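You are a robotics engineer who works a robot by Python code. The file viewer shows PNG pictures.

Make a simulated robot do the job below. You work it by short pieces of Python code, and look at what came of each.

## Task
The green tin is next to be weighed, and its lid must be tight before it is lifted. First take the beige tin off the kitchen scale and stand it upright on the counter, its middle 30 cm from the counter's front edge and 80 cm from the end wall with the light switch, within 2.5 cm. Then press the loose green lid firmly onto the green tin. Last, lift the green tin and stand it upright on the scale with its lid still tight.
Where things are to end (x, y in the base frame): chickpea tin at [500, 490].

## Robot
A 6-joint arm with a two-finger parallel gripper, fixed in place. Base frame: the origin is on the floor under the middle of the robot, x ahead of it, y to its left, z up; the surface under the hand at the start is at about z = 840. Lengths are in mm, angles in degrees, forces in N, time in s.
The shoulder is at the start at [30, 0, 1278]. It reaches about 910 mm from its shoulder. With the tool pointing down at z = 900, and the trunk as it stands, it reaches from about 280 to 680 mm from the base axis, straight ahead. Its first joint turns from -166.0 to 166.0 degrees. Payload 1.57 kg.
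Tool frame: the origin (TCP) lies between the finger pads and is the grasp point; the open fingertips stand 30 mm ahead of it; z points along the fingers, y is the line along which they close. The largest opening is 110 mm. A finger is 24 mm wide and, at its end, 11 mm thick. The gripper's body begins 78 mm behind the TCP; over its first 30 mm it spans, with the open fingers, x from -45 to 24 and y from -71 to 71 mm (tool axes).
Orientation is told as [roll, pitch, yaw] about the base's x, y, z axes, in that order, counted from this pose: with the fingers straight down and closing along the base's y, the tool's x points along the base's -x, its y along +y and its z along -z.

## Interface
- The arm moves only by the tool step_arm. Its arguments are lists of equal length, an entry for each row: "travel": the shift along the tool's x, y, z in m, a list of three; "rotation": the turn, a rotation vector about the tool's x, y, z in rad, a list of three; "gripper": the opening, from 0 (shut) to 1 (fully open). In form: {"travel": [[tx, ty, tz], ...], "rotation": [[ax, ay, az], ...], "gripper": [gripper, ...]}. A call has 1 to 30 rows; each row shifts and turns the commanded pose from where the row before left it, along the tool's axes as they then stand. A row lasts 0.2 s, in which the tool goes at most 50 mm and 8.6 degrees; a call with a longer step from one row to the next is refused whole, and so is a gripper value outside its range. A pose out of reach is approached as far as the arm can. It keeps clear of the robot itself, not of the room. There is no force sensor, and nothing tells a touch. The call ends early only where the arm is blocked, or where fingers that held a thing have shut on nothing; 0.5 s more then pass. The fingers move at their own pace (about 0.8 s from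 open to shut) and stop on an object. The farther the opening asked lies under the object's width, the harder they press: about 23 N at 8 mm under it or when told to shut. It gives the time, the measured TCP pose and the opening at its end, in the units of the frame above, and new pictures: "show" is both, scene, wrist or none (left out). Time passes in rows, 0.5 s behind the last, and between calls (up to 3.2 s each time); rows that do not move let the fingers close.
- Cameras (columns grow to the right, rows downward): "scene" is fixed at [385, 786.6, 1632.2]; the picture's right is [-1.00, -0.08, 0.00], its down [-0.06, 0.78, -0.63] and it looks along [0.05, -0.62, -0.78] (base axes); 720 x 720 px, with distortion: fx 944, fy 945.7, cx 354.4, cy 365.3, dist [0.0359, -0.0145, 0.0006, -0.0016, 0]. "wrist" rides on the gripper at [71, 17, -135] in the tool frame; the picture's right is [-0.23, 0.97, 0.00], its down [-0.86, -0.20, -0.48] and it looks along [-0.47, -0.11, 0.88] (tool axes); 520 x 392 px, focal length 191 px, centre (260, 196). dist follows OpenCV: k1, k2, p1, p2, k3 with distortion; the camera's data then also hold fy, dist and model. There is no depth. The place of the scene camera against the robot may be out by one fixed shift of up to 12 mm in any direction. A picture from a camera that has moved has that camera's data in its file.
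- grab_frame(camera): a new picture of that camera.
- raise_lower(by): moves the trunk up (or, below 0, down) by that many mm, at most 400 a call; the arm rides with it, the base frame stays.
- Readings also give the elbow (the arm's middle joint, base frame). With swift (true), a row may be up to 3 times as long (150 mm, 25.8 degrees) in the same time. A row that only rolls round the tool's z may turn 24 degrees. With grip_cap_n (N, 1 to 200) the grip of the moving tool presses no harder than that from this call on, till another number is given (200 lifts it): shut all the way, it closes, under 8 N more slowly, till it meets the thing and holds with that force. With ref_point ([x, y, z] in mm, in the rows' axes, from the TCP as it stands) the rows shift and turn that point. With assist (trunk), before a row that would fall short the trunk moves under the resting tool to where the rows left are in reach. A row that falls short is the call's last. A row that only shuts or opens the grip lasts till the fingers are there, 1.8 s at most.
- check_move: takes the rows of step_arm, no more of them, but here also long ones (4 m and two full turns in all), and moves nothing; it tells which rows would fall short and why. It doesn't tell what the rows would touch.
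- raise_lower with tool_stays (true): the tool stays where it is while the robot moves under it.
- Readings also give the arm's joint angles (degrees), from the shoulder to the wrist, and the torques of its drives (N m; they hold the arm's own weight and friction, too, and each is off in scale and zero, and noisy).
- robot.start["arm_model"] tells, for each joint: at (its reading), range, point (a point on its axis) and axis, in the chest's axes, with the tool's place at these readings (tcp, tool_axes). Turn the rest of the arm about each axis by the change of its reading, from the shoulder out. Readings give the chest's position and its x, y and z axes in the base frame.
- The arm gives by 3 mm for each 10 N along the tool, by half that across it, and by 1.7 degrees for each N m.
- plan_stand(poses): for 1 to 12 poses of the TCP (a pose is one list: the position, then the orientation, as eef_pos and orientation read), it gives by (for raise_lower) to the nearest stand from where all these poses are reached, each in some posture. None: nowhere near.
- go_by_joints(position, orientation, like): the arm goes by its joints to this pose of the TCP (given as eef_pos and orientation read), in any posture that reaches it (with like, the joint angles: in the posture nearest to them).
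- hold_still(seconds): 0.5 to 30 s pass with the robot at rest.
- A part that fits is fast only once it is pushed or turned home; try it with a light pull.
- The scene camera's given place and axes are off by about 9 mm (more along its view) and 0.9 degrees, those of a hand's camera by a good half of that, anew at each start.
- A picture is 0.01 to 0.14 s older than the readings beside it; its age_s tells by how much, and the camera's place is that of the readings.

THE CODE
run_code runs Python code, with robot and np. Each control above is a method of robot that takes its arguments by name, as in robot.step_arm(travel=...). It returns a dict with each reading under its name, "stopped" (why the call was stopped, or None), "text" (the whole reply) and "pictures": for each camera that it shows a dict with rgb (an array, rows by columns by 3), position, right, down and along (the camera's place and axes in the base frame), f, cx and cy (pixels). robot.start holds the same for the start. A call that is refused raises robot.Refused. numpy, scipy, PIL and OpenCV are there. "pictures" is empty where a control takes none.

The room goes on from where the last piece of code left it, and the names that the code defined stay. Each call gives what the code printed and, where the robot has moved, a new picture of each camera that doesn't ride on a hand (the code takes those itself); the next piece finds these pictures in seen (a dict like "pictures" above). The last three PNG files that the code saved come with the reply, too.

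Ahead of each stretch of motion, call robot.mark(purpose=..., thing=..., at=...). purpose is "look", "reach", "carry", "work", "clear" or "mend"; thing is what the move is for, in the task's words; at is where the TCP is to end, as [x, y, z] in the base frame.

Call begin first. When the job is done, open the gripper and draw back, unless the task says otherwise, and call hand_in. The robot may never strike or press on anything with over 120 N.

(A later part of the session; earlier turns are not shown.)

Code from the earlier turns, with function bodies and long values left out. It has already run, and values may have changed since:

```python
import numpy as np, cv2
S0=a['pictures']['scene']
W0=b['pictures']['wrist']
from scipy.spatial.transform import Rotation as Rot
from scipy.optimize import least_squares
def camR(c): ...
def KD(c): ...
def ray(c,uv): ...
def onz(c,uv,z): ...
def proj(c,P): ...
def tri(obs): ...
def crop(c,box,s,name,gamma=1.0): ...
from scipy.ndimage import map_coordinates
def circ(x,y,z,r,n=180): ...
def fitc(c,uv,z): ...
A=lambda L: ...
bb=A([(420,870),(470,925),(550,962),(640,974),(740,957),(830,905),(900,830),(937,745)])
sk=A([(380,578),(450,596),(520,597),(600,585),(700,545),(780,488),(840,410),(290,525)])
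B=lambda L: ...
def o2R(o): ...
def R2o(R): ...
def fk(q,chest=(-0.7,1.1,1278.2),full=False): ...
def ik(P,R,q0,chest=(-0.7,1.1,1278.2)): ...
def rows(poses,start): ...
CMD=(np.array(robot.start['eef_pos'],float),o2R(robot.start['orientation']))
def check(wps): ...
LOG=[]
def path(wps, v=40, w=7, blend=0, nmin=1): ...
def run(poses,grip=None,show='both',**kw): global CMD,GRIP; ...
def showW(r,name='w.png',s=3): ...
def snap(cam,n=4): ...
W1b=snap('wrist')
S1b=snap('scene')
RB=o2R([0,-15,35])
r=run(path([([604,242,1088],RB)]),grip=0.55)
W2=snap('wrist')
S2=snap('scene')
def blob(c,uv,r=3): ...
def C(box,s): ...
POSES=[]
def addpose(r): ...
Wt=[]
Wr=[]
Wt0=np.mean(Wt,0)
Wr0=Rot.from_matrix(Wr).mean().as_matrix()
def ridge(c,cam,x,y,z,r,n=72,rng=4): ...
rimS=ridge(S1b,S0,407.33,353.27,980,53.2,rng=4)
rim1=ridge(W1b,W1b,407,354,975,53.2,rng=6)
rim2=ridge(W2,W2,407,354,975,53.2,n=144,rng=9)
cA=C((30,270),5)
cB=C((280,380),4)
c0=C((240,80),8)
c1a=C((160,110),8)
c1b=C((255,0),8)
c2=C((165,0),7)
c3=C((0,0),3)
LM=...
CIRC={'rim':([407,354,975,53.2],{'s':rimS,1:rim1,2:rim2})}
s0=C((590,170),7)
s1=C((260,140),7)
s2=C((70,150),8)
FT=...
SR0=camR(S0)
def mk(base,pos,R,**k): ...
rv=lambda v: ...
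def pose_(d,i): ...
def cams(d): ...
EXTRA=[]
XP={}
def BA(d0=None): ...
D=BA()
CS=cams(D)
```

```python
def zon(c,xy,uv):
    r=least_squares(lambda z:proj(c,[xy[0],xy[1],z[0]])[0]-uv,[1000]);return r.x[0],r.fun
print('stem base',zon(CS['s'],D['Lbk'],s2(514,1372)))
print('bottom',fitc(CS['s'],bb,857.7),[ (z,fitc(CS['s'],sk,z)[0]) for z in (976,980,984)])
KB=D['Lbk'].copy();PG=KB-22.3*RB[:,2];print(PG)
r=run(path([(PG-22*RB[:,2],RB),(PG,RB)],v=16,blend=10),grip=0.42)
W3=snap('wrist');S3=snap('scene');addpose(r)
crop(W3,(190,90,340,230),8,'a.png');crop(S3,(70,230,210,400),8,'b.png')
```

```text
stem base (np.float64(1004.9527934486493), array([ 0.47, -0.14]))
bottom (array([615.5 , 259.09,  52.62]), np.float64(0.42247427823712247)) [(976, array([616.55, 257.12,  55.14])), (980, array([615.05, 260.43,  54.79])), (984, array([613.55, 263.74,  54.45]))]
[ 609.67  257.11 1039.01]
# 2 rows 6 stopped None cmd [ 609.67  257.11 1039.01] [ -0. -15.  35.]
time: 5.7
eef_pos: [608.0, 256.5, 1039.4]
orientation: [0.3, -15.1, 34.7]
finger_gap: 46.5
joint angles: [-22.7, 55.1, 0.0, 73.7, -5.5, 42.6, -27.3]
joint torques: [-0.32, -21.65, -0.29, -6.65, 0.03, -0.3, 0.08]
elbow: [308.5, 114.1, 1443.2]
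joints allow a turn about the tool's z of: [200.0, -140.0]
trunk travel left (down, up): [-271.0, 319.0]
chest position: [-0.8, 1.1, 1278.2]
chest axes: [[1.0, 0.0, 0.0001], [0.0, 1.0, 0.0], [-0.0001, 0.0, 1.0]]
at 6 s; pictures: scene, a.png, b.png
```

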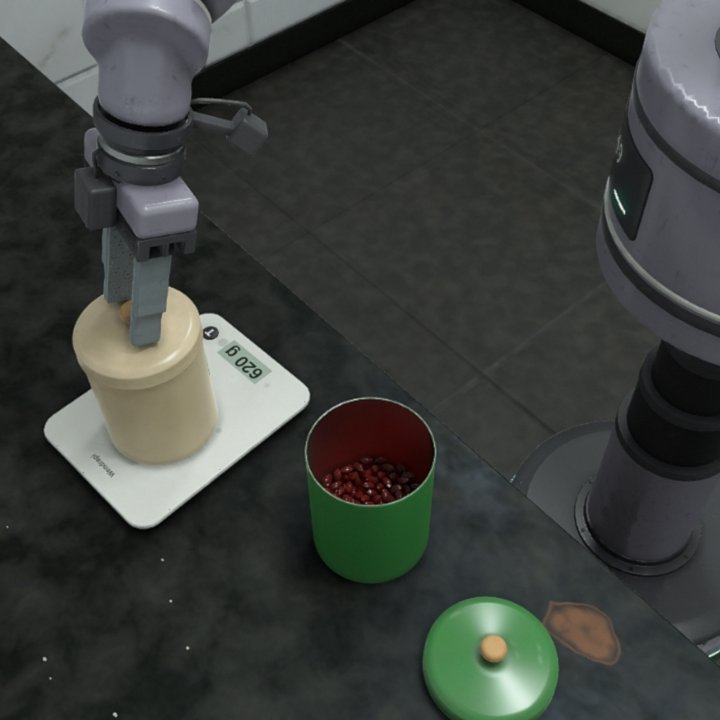

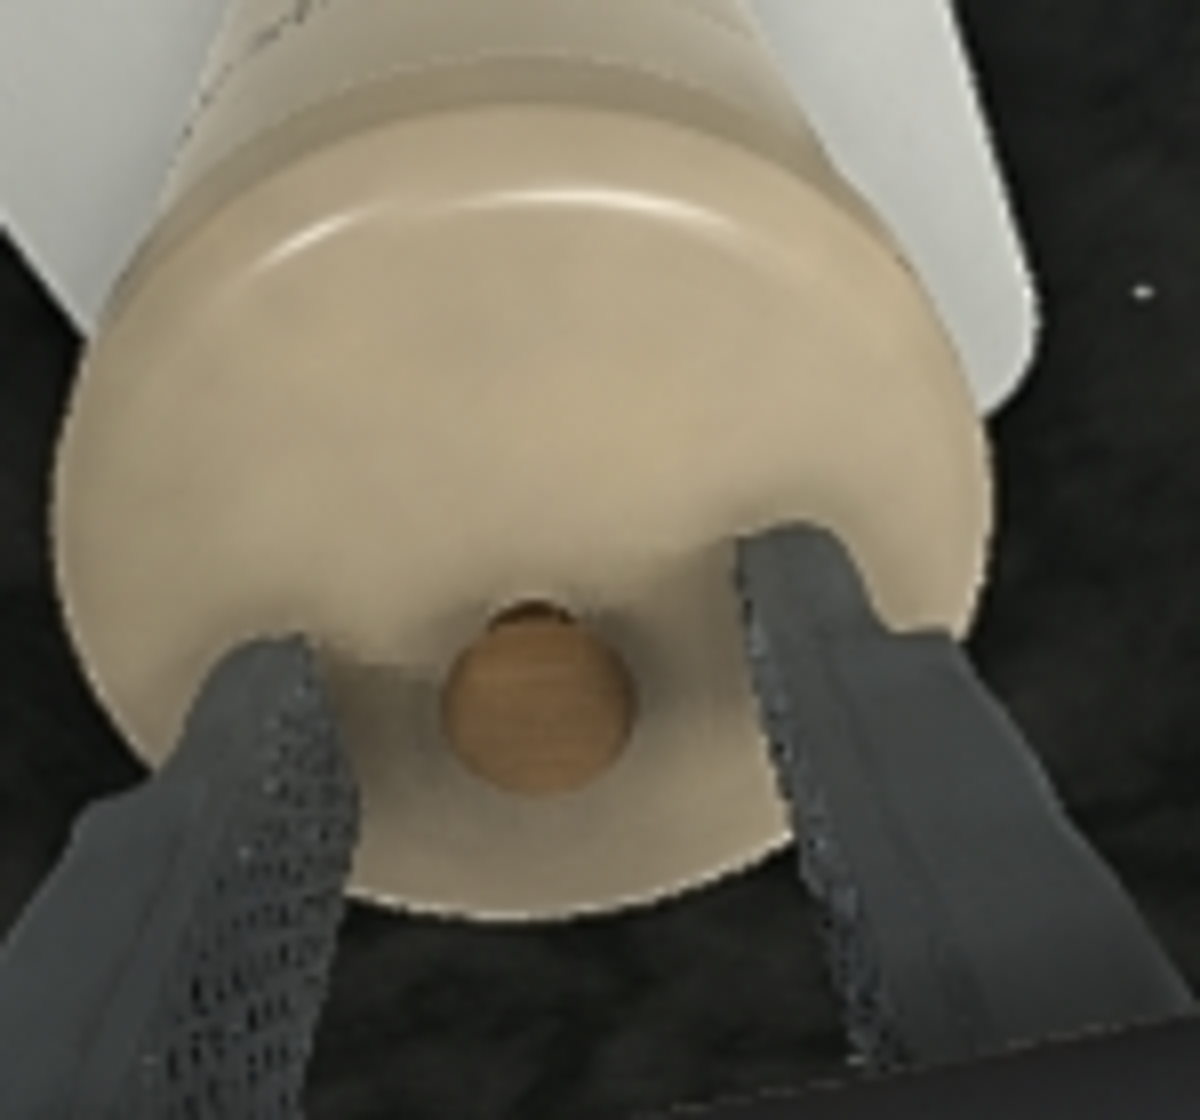

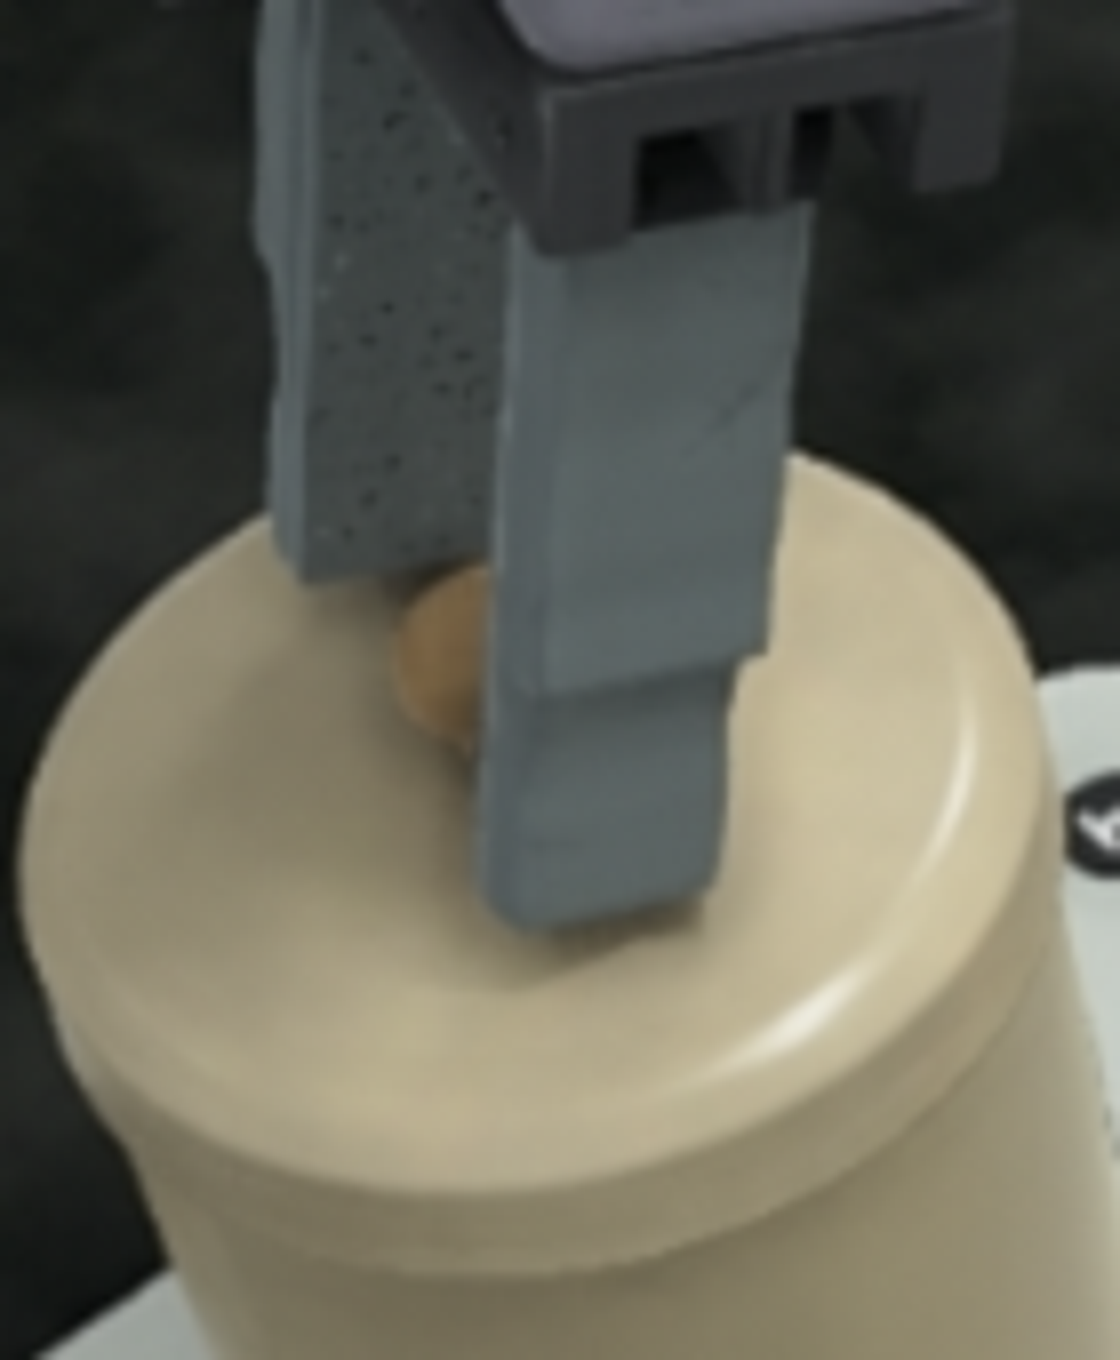

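```python
robot.mark(purpose='carry',thing='beige tin',at=[495,487,1022])
ps=[CMD]+[(PG+[0,0,h],RB) for h in (2,6,12,19,25,28)]
r=run(ps,grip=0.0)
W4=snap('wrist');S4=snap('scene');addpose(r)
showW(r,'a.png');crop(S4,(30,230,330,540),4,'b.png')
```

```text
# 3 rows 7 stopped None cmd [ 609.67  257.11 1067.01] [ -0. -15.  35.]
time: 7.8
eef_pos: [608.0, 257.5, 1067.9]
orientation: [0.3, -15.1, 34.7]
finger_gap: 20.2
joint angles: [-22.6, 52.4, 0.0, 73.4, -6.8, 46.1, -27.8]
joint torques: [-0.74, -22.1, -0.41, -7.59, -0.06, -0.2, 0.11]
elbow: [300.3, 112.8, 1459.9]
joints allow a turn about the tool's z of: [200.0, -140.0]
trunk travel left (down, up): [-271.0, 319.0]
chest position: [-0.8, 1.1, 1278.2]
chest axes: [[1.0, 0.0, 0.0001], [0.0, 1.0, 0.0], [-0.0001, 0.0, 1.0]]
at 8 s; pictures: scene, a.png, b.png
```

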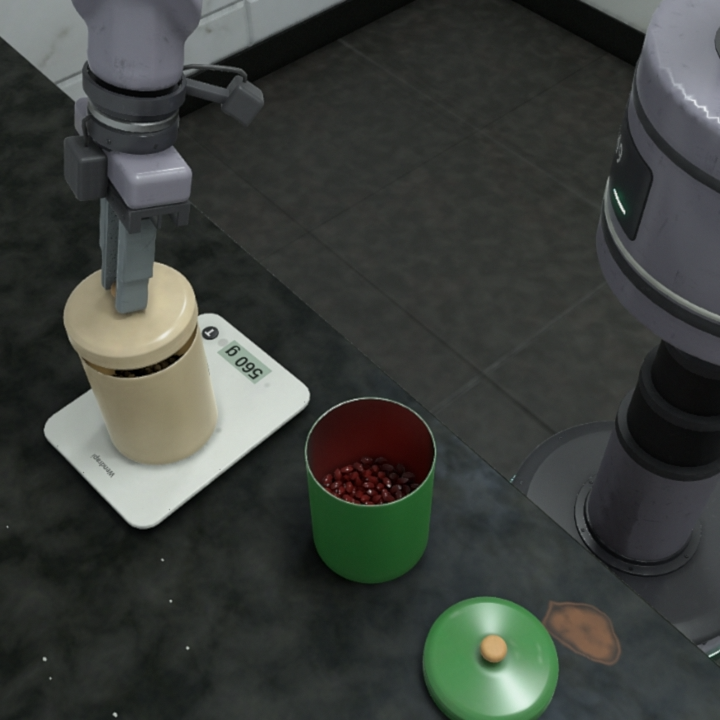

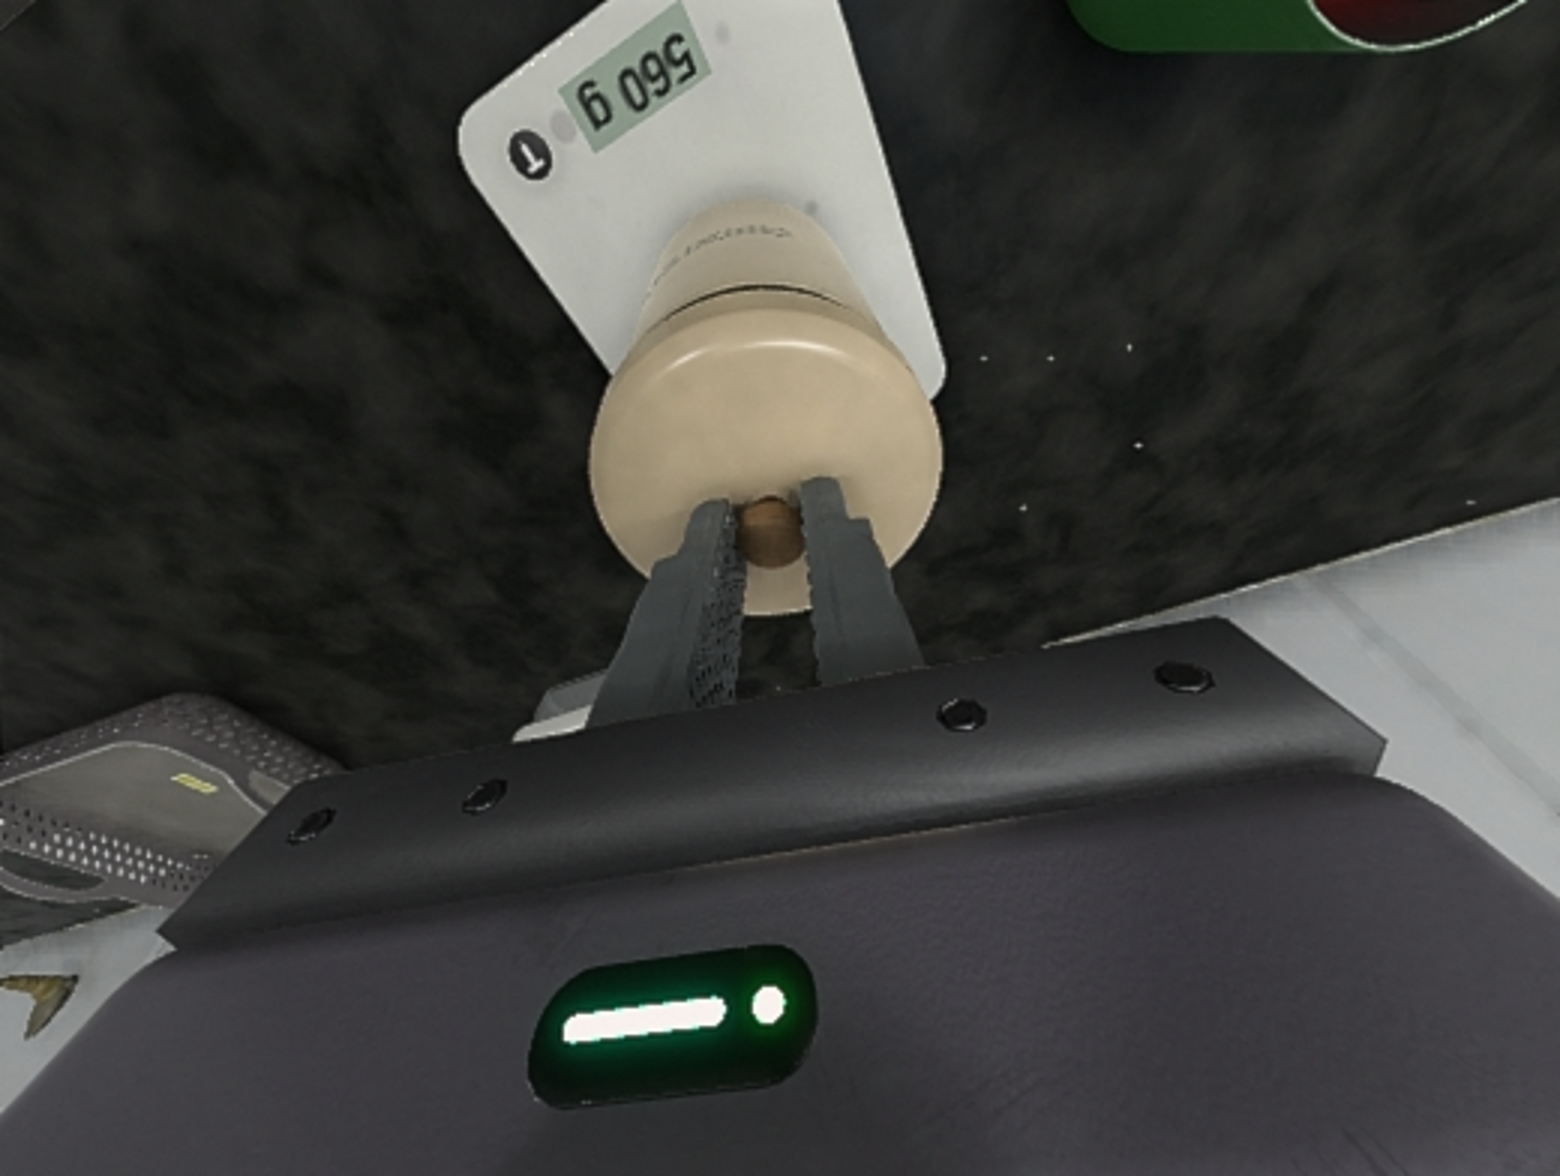

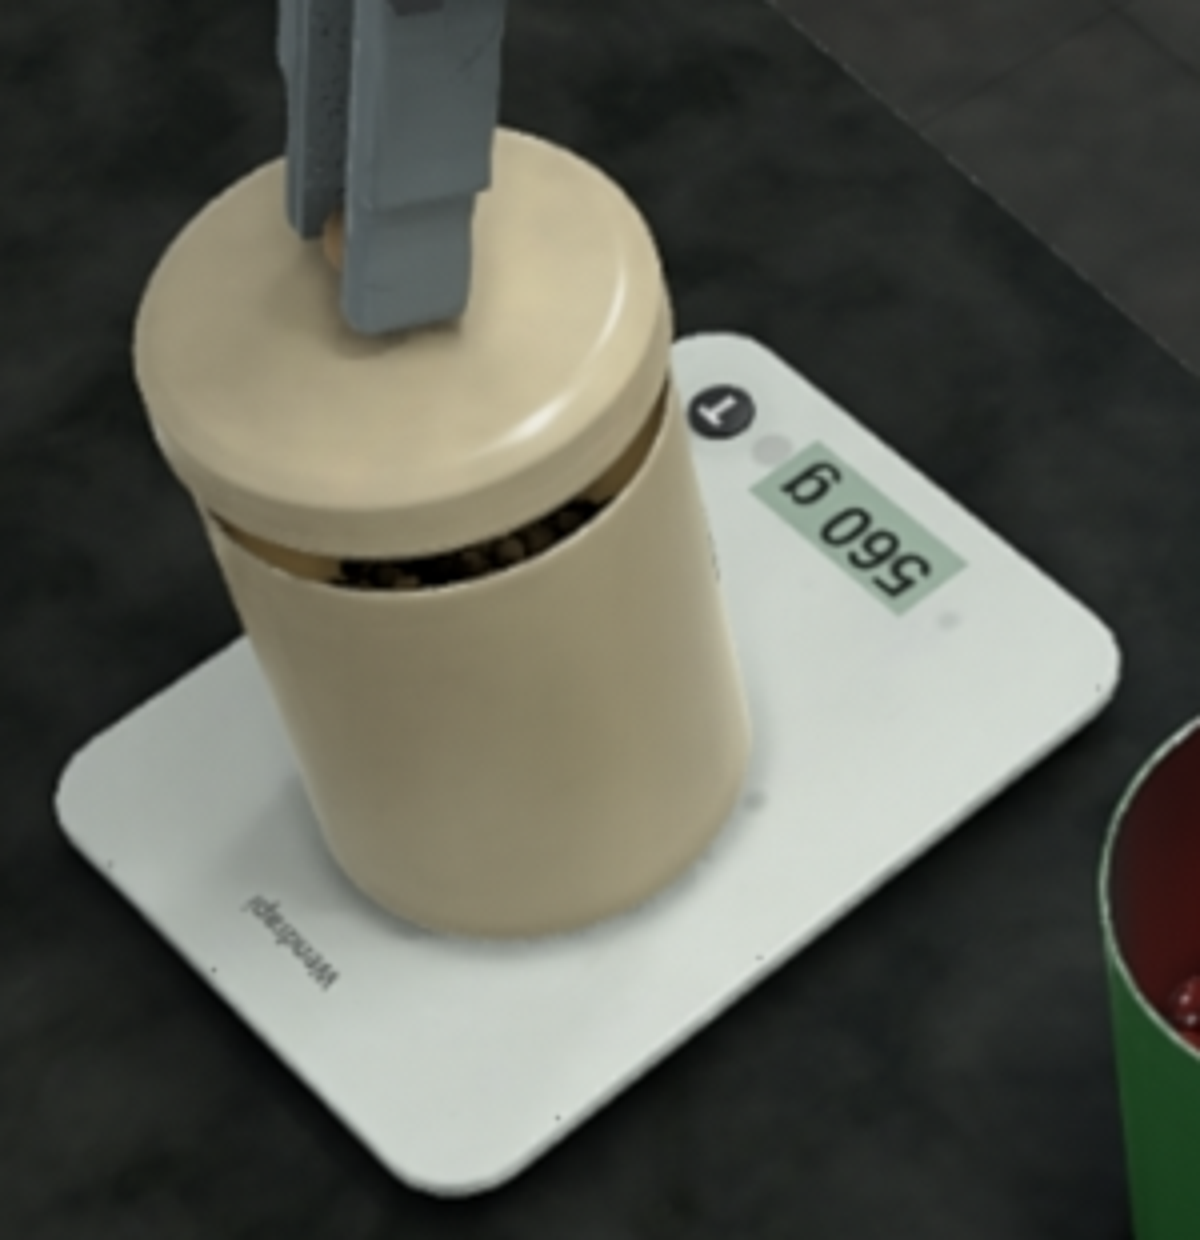

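```python
a=np.hstack([W3['rgb'][85:215,190:330],W4['rgb'][85:215,190:330]]);crop(a,(0,0,280,130),6,'a.png')
df=np.dstack([W3['rgb'].mean(2),W4['rgb'].mean(2),W4['rgb'].mean(2)]).astype(np.uint8);crop(df,(190,85,330,215),8,'b.png')
df=np.dstack([S3['rgb'].mean(2),S4['rgb'].mean(2),S4['rgb'].mean(2)]).astype(np.uint8);crop(df,(50,250,240,480),6,'c.png')
c4=C((30,230),4)
rimB=np.array([c4(*p) for p in [(215,521),(250,553),(300,579),(370,592),(440,588),(510,568),(580,527),(630,475),(662,418)]])
for z in (988,992,996): print(z,fitc(CS['s'],rimB,z))
```

```text
988 (array([616.89, 257.26,  51.9 ]), np.float64(0.32435291324308163))
992 (array([615.36, 260.63,  51.57]), np.float64(0.322285130667936))
996 (array([613.83, 264.  ,  51.23]), np.float64(0.32021734809279506))
at 8 s; pictures: a.png, b.png, c.png
```

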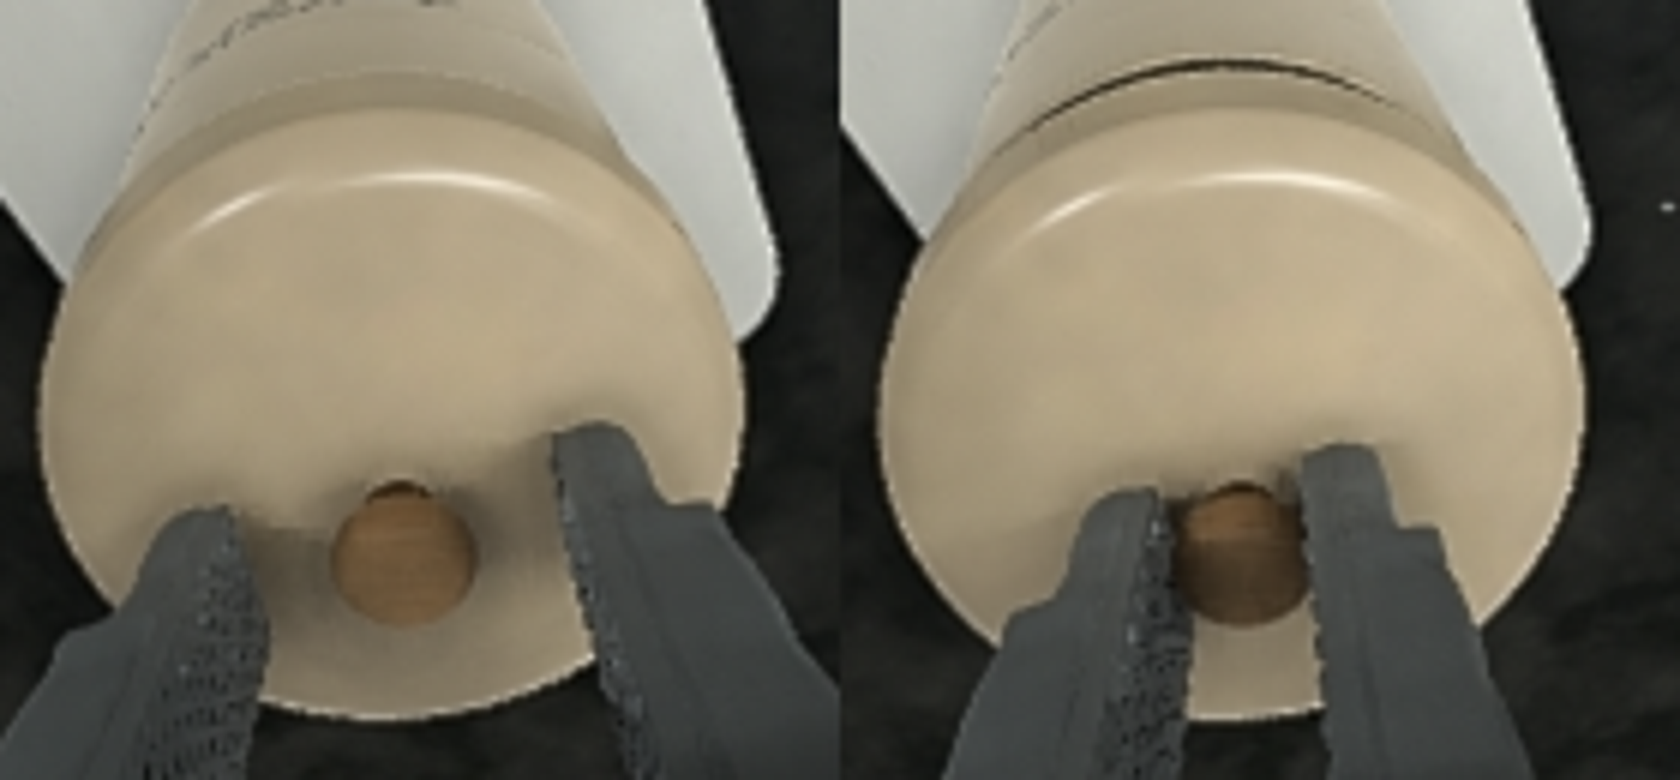

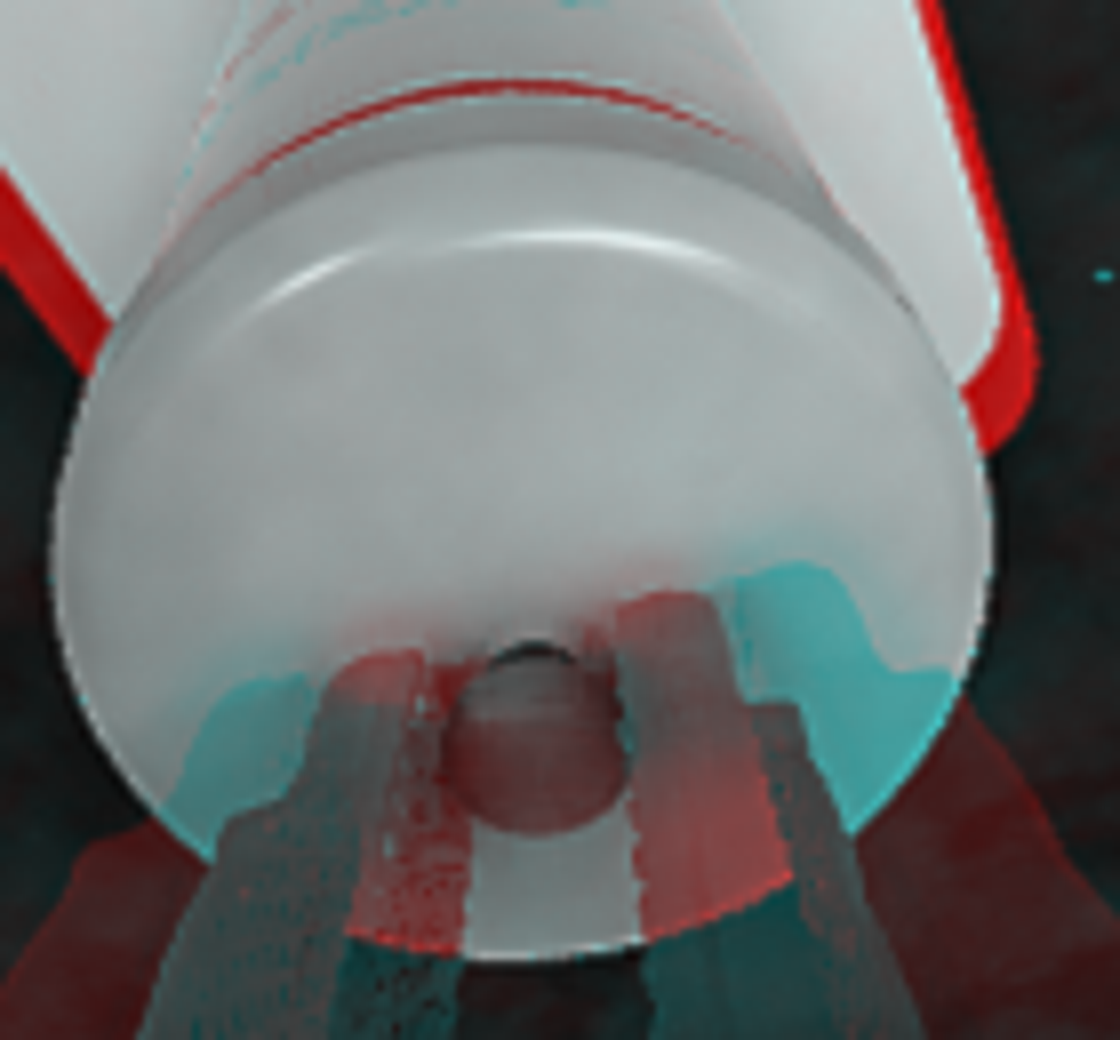

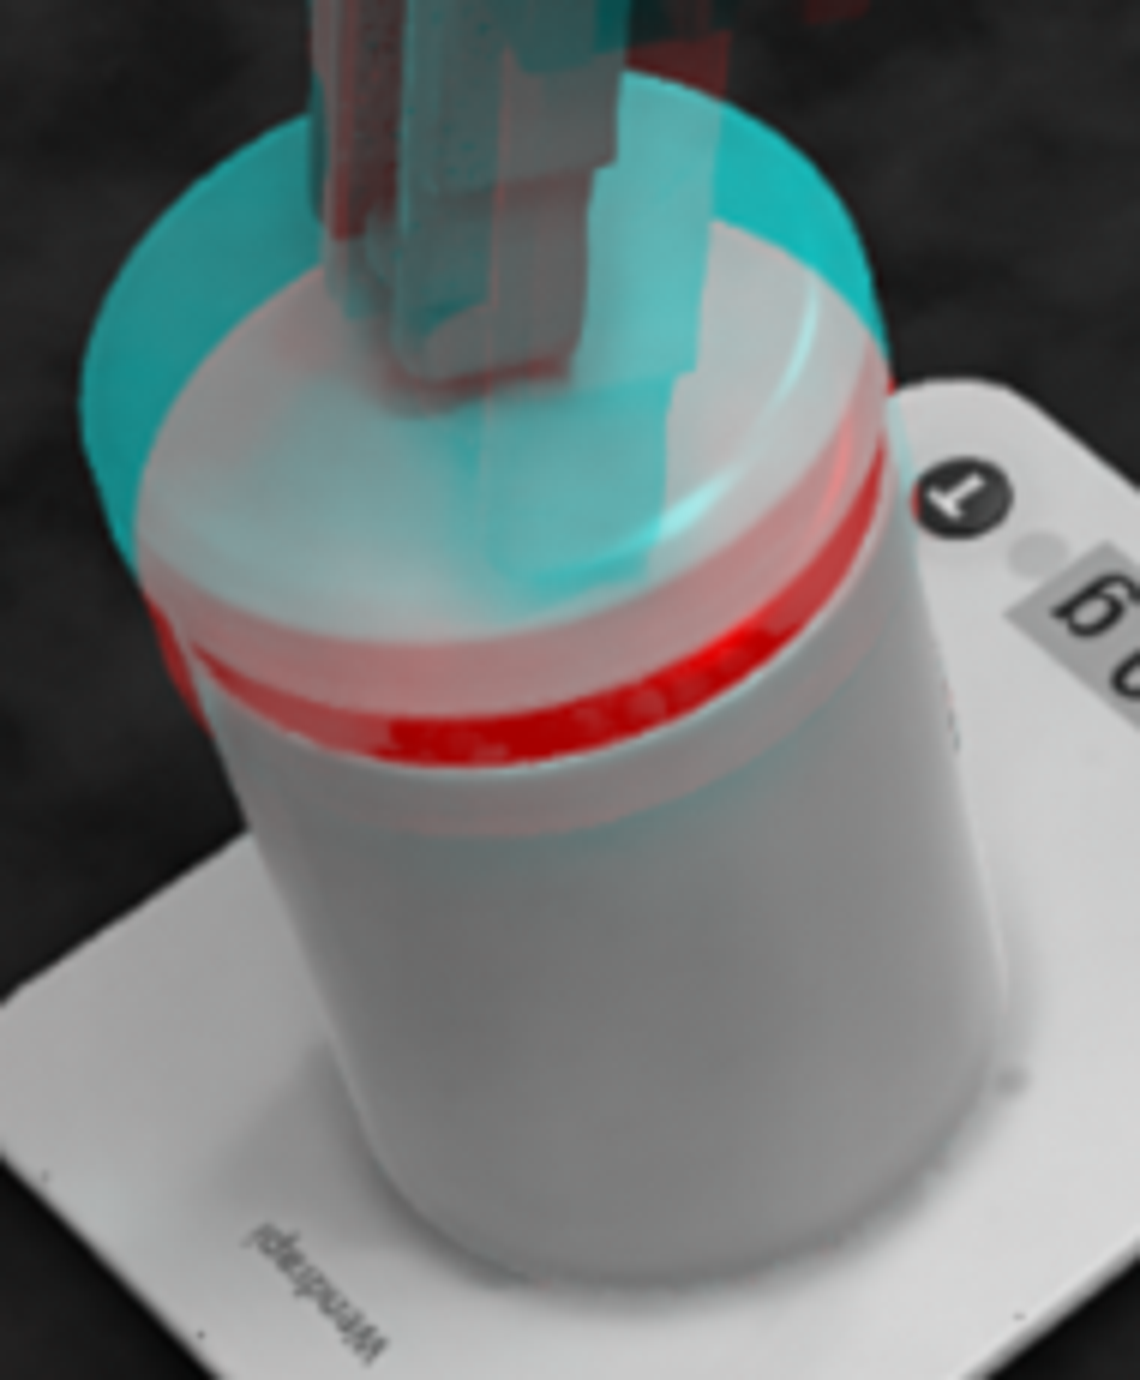

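```python
robot.mark(purpose='mend',thing='beige lid',at=(PG-[0,0,5]).tolist())
ps=[(PG+[0,0,h],RB) for h in (24,18,13,9,5,2,-1,-3,-5)]
r=run(ps)
W5=snap('wrist');S5=snap('scene')
crop(S5,(30,230,330,540),4,'a.png')
def diff(a,b,box,s,name): crop(np.dstack([a['rgb'].mean(2),b['rgb'].mean(2),b['rgb'].mean(2)]).astype(np.uint8),box,s,name)
diff(W4,W5,(190,85,330,215),8,'b.png');diff(S3,S5,(50,250,240,480),6,'c.png')
```

```text
# 4 rows 9 stopped None cmd [ 609.67  257.11 1034.01] [ -0. -15.  35.]
time: 9.9
eef_pos: [608.6, 257.7, 1038.8]
orientation: [0.1, -15.1, 34.8]
finger_gap: 20.2
joint angles: [-22.7, 55.2, 0.0, 73.8, -5.3, 42.3, -27.2]
joint torques: [-0.41, -16.71, -0.82, -3.8, -0.09, 0.11, 0.05]
elbow: [311.3, 115.0, 1444.5]
joints allow a turn about the tool's z of: [200.0, -140.0]
trunk travel left (down, up): [-271.0, 319.0]
chest position: [-0.8, -1.2, 1278.0]
chest axes: [[1.0, 0.0, 0.0007], [0.0, 1.0, 0.0003], [-0.0007, -0.0003, 1.0]]
at 10 s; pictures: scene, a.png, b.png, c.png
```

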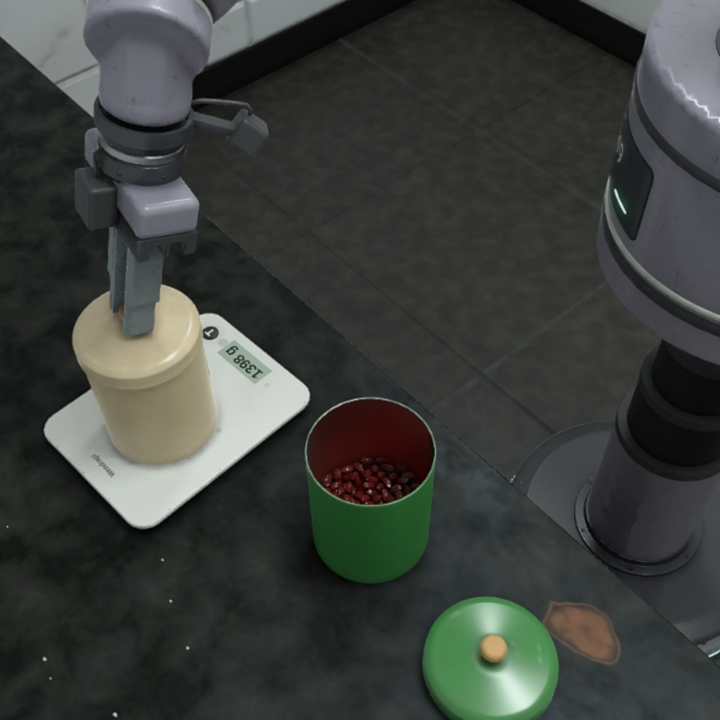

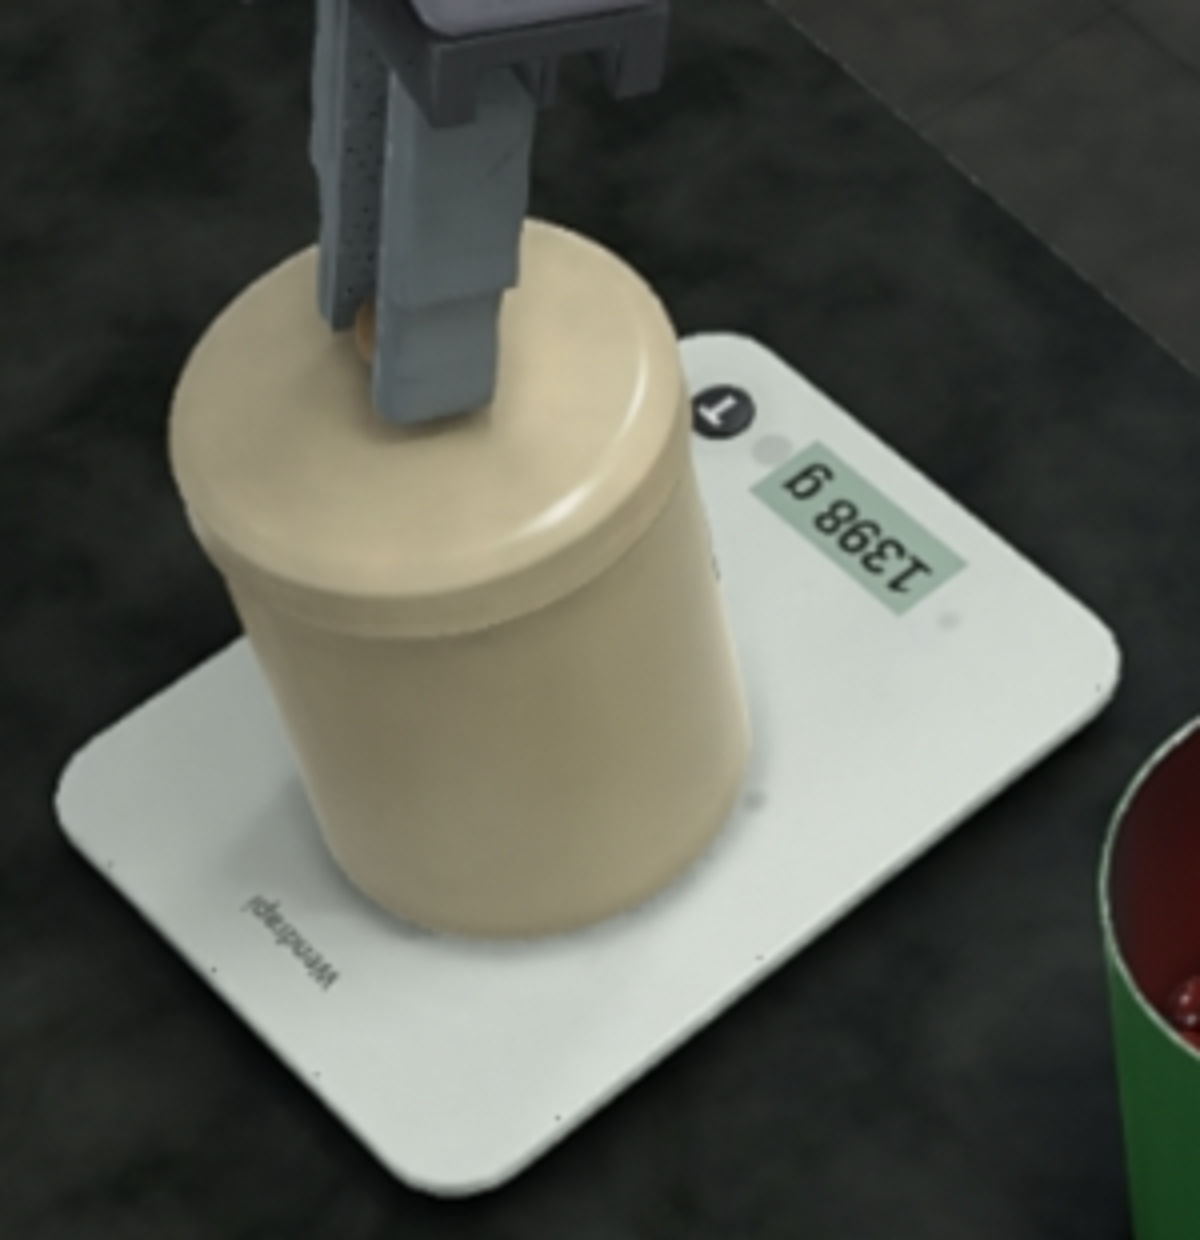

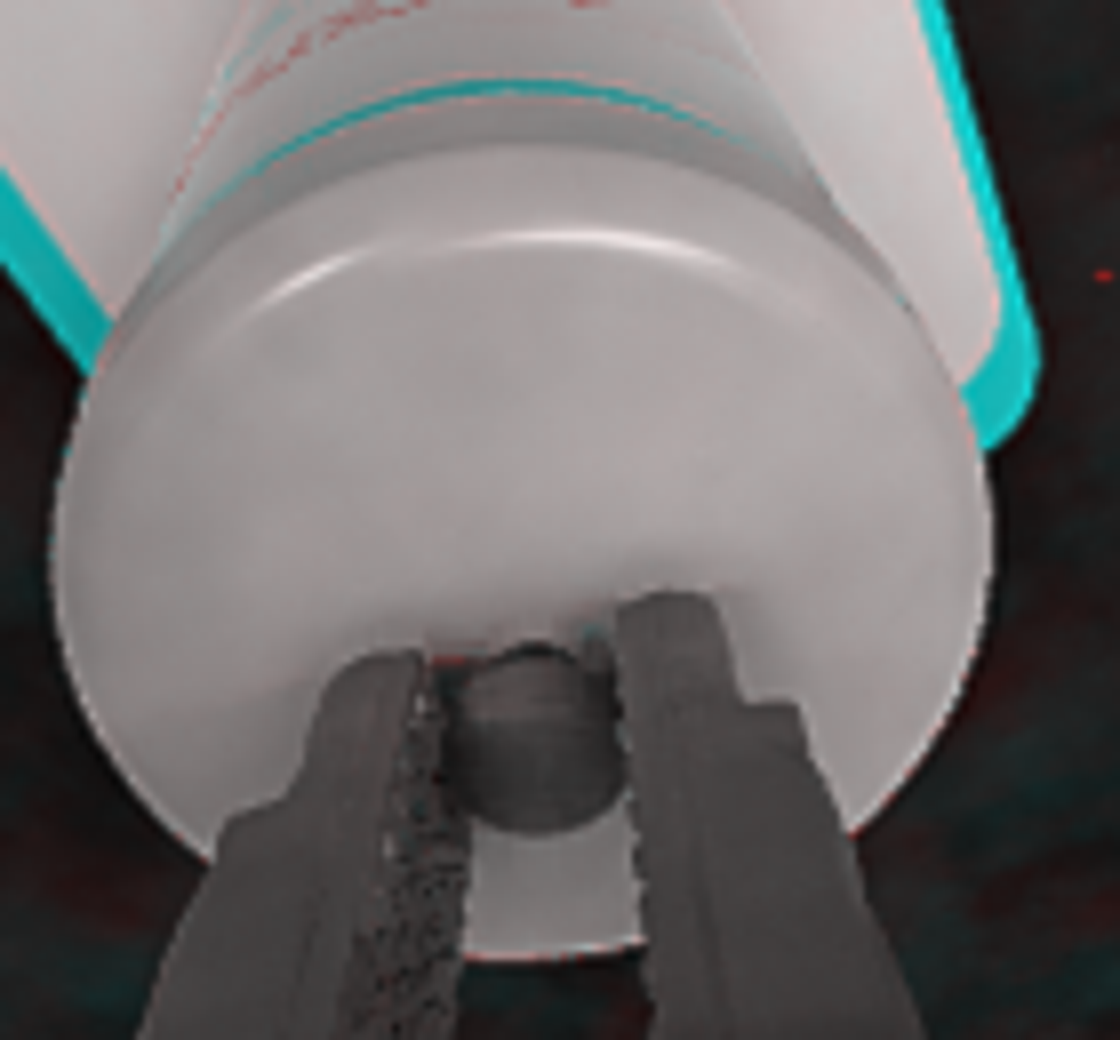

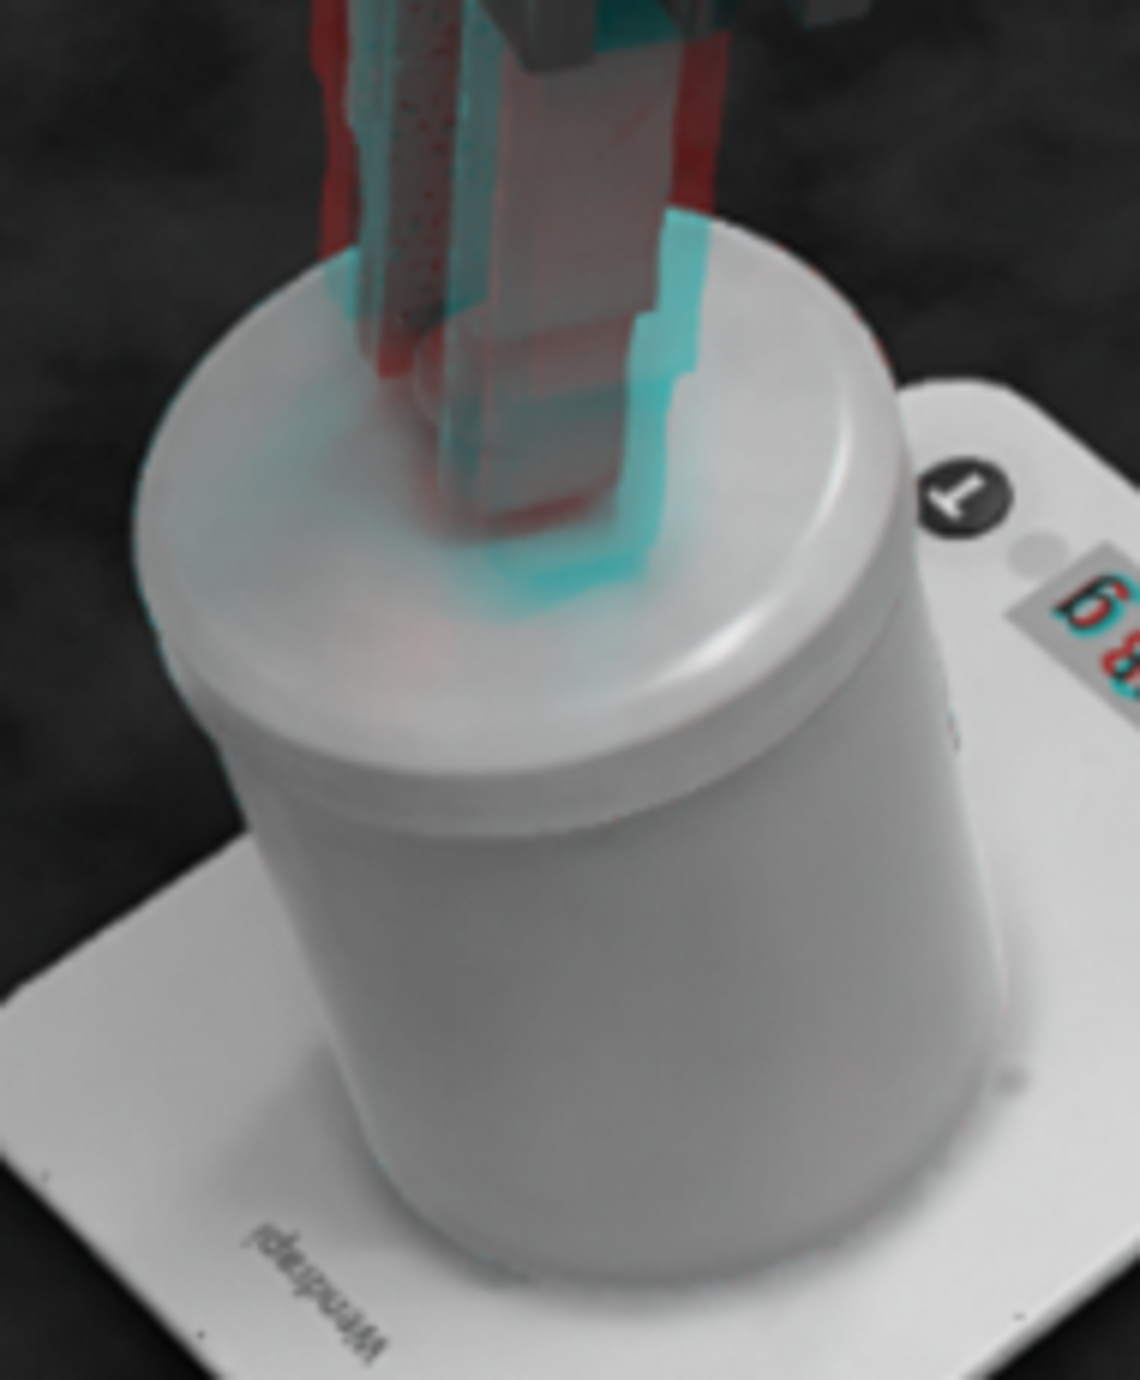

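```python
robot.mark(purpose='mend',thing='beige lid',at=PG.tolist())
r=run([(PG+[0,0,h],RB) for h in (-8,-12,-15,-18)])
W6=snap('wrist');S6=snap('scene')
crop(S6,(30,230,330,540),4,'a.png')
diff(W4,W6,(190,85,330,215),8,'b.png');diff(S3,S6,(50,250,240,480),6,'c.png')
```

```text
# 5 rows 4 stopped None cmd [ 609.67  257.11 1021.01] [ -0. -15.  35.]
time: 10.9
eef_pos: [608.7, 257.1, 1038.1]
orientation: [0.1, -15.9, 34.8]
finger_gap: 20.2
joint angles: [-22.6, 55.5, 0.0, 74.0, -4.7, 41.1, -27.2]
joint torques: [0.17, -0.6, -0.63, 3.52, -0.38, 1.11, 0.11]
elbow: [311.1, 115.9, 1443.1]
joints allow a turn about the tool's z of: [200.0, -140.0]
trunk travel left (down, up): [-271.0, 319.0]
chest position: [-3.6, -0.6, 1277.9]
chest axes: [[1.0, 0.0, 0.0025], [0.0, 1.0, 0.001], [-0.0025, -0.001, 1.0]]
at 11 s; pictures: scene, a.png, b.png, c.png
```

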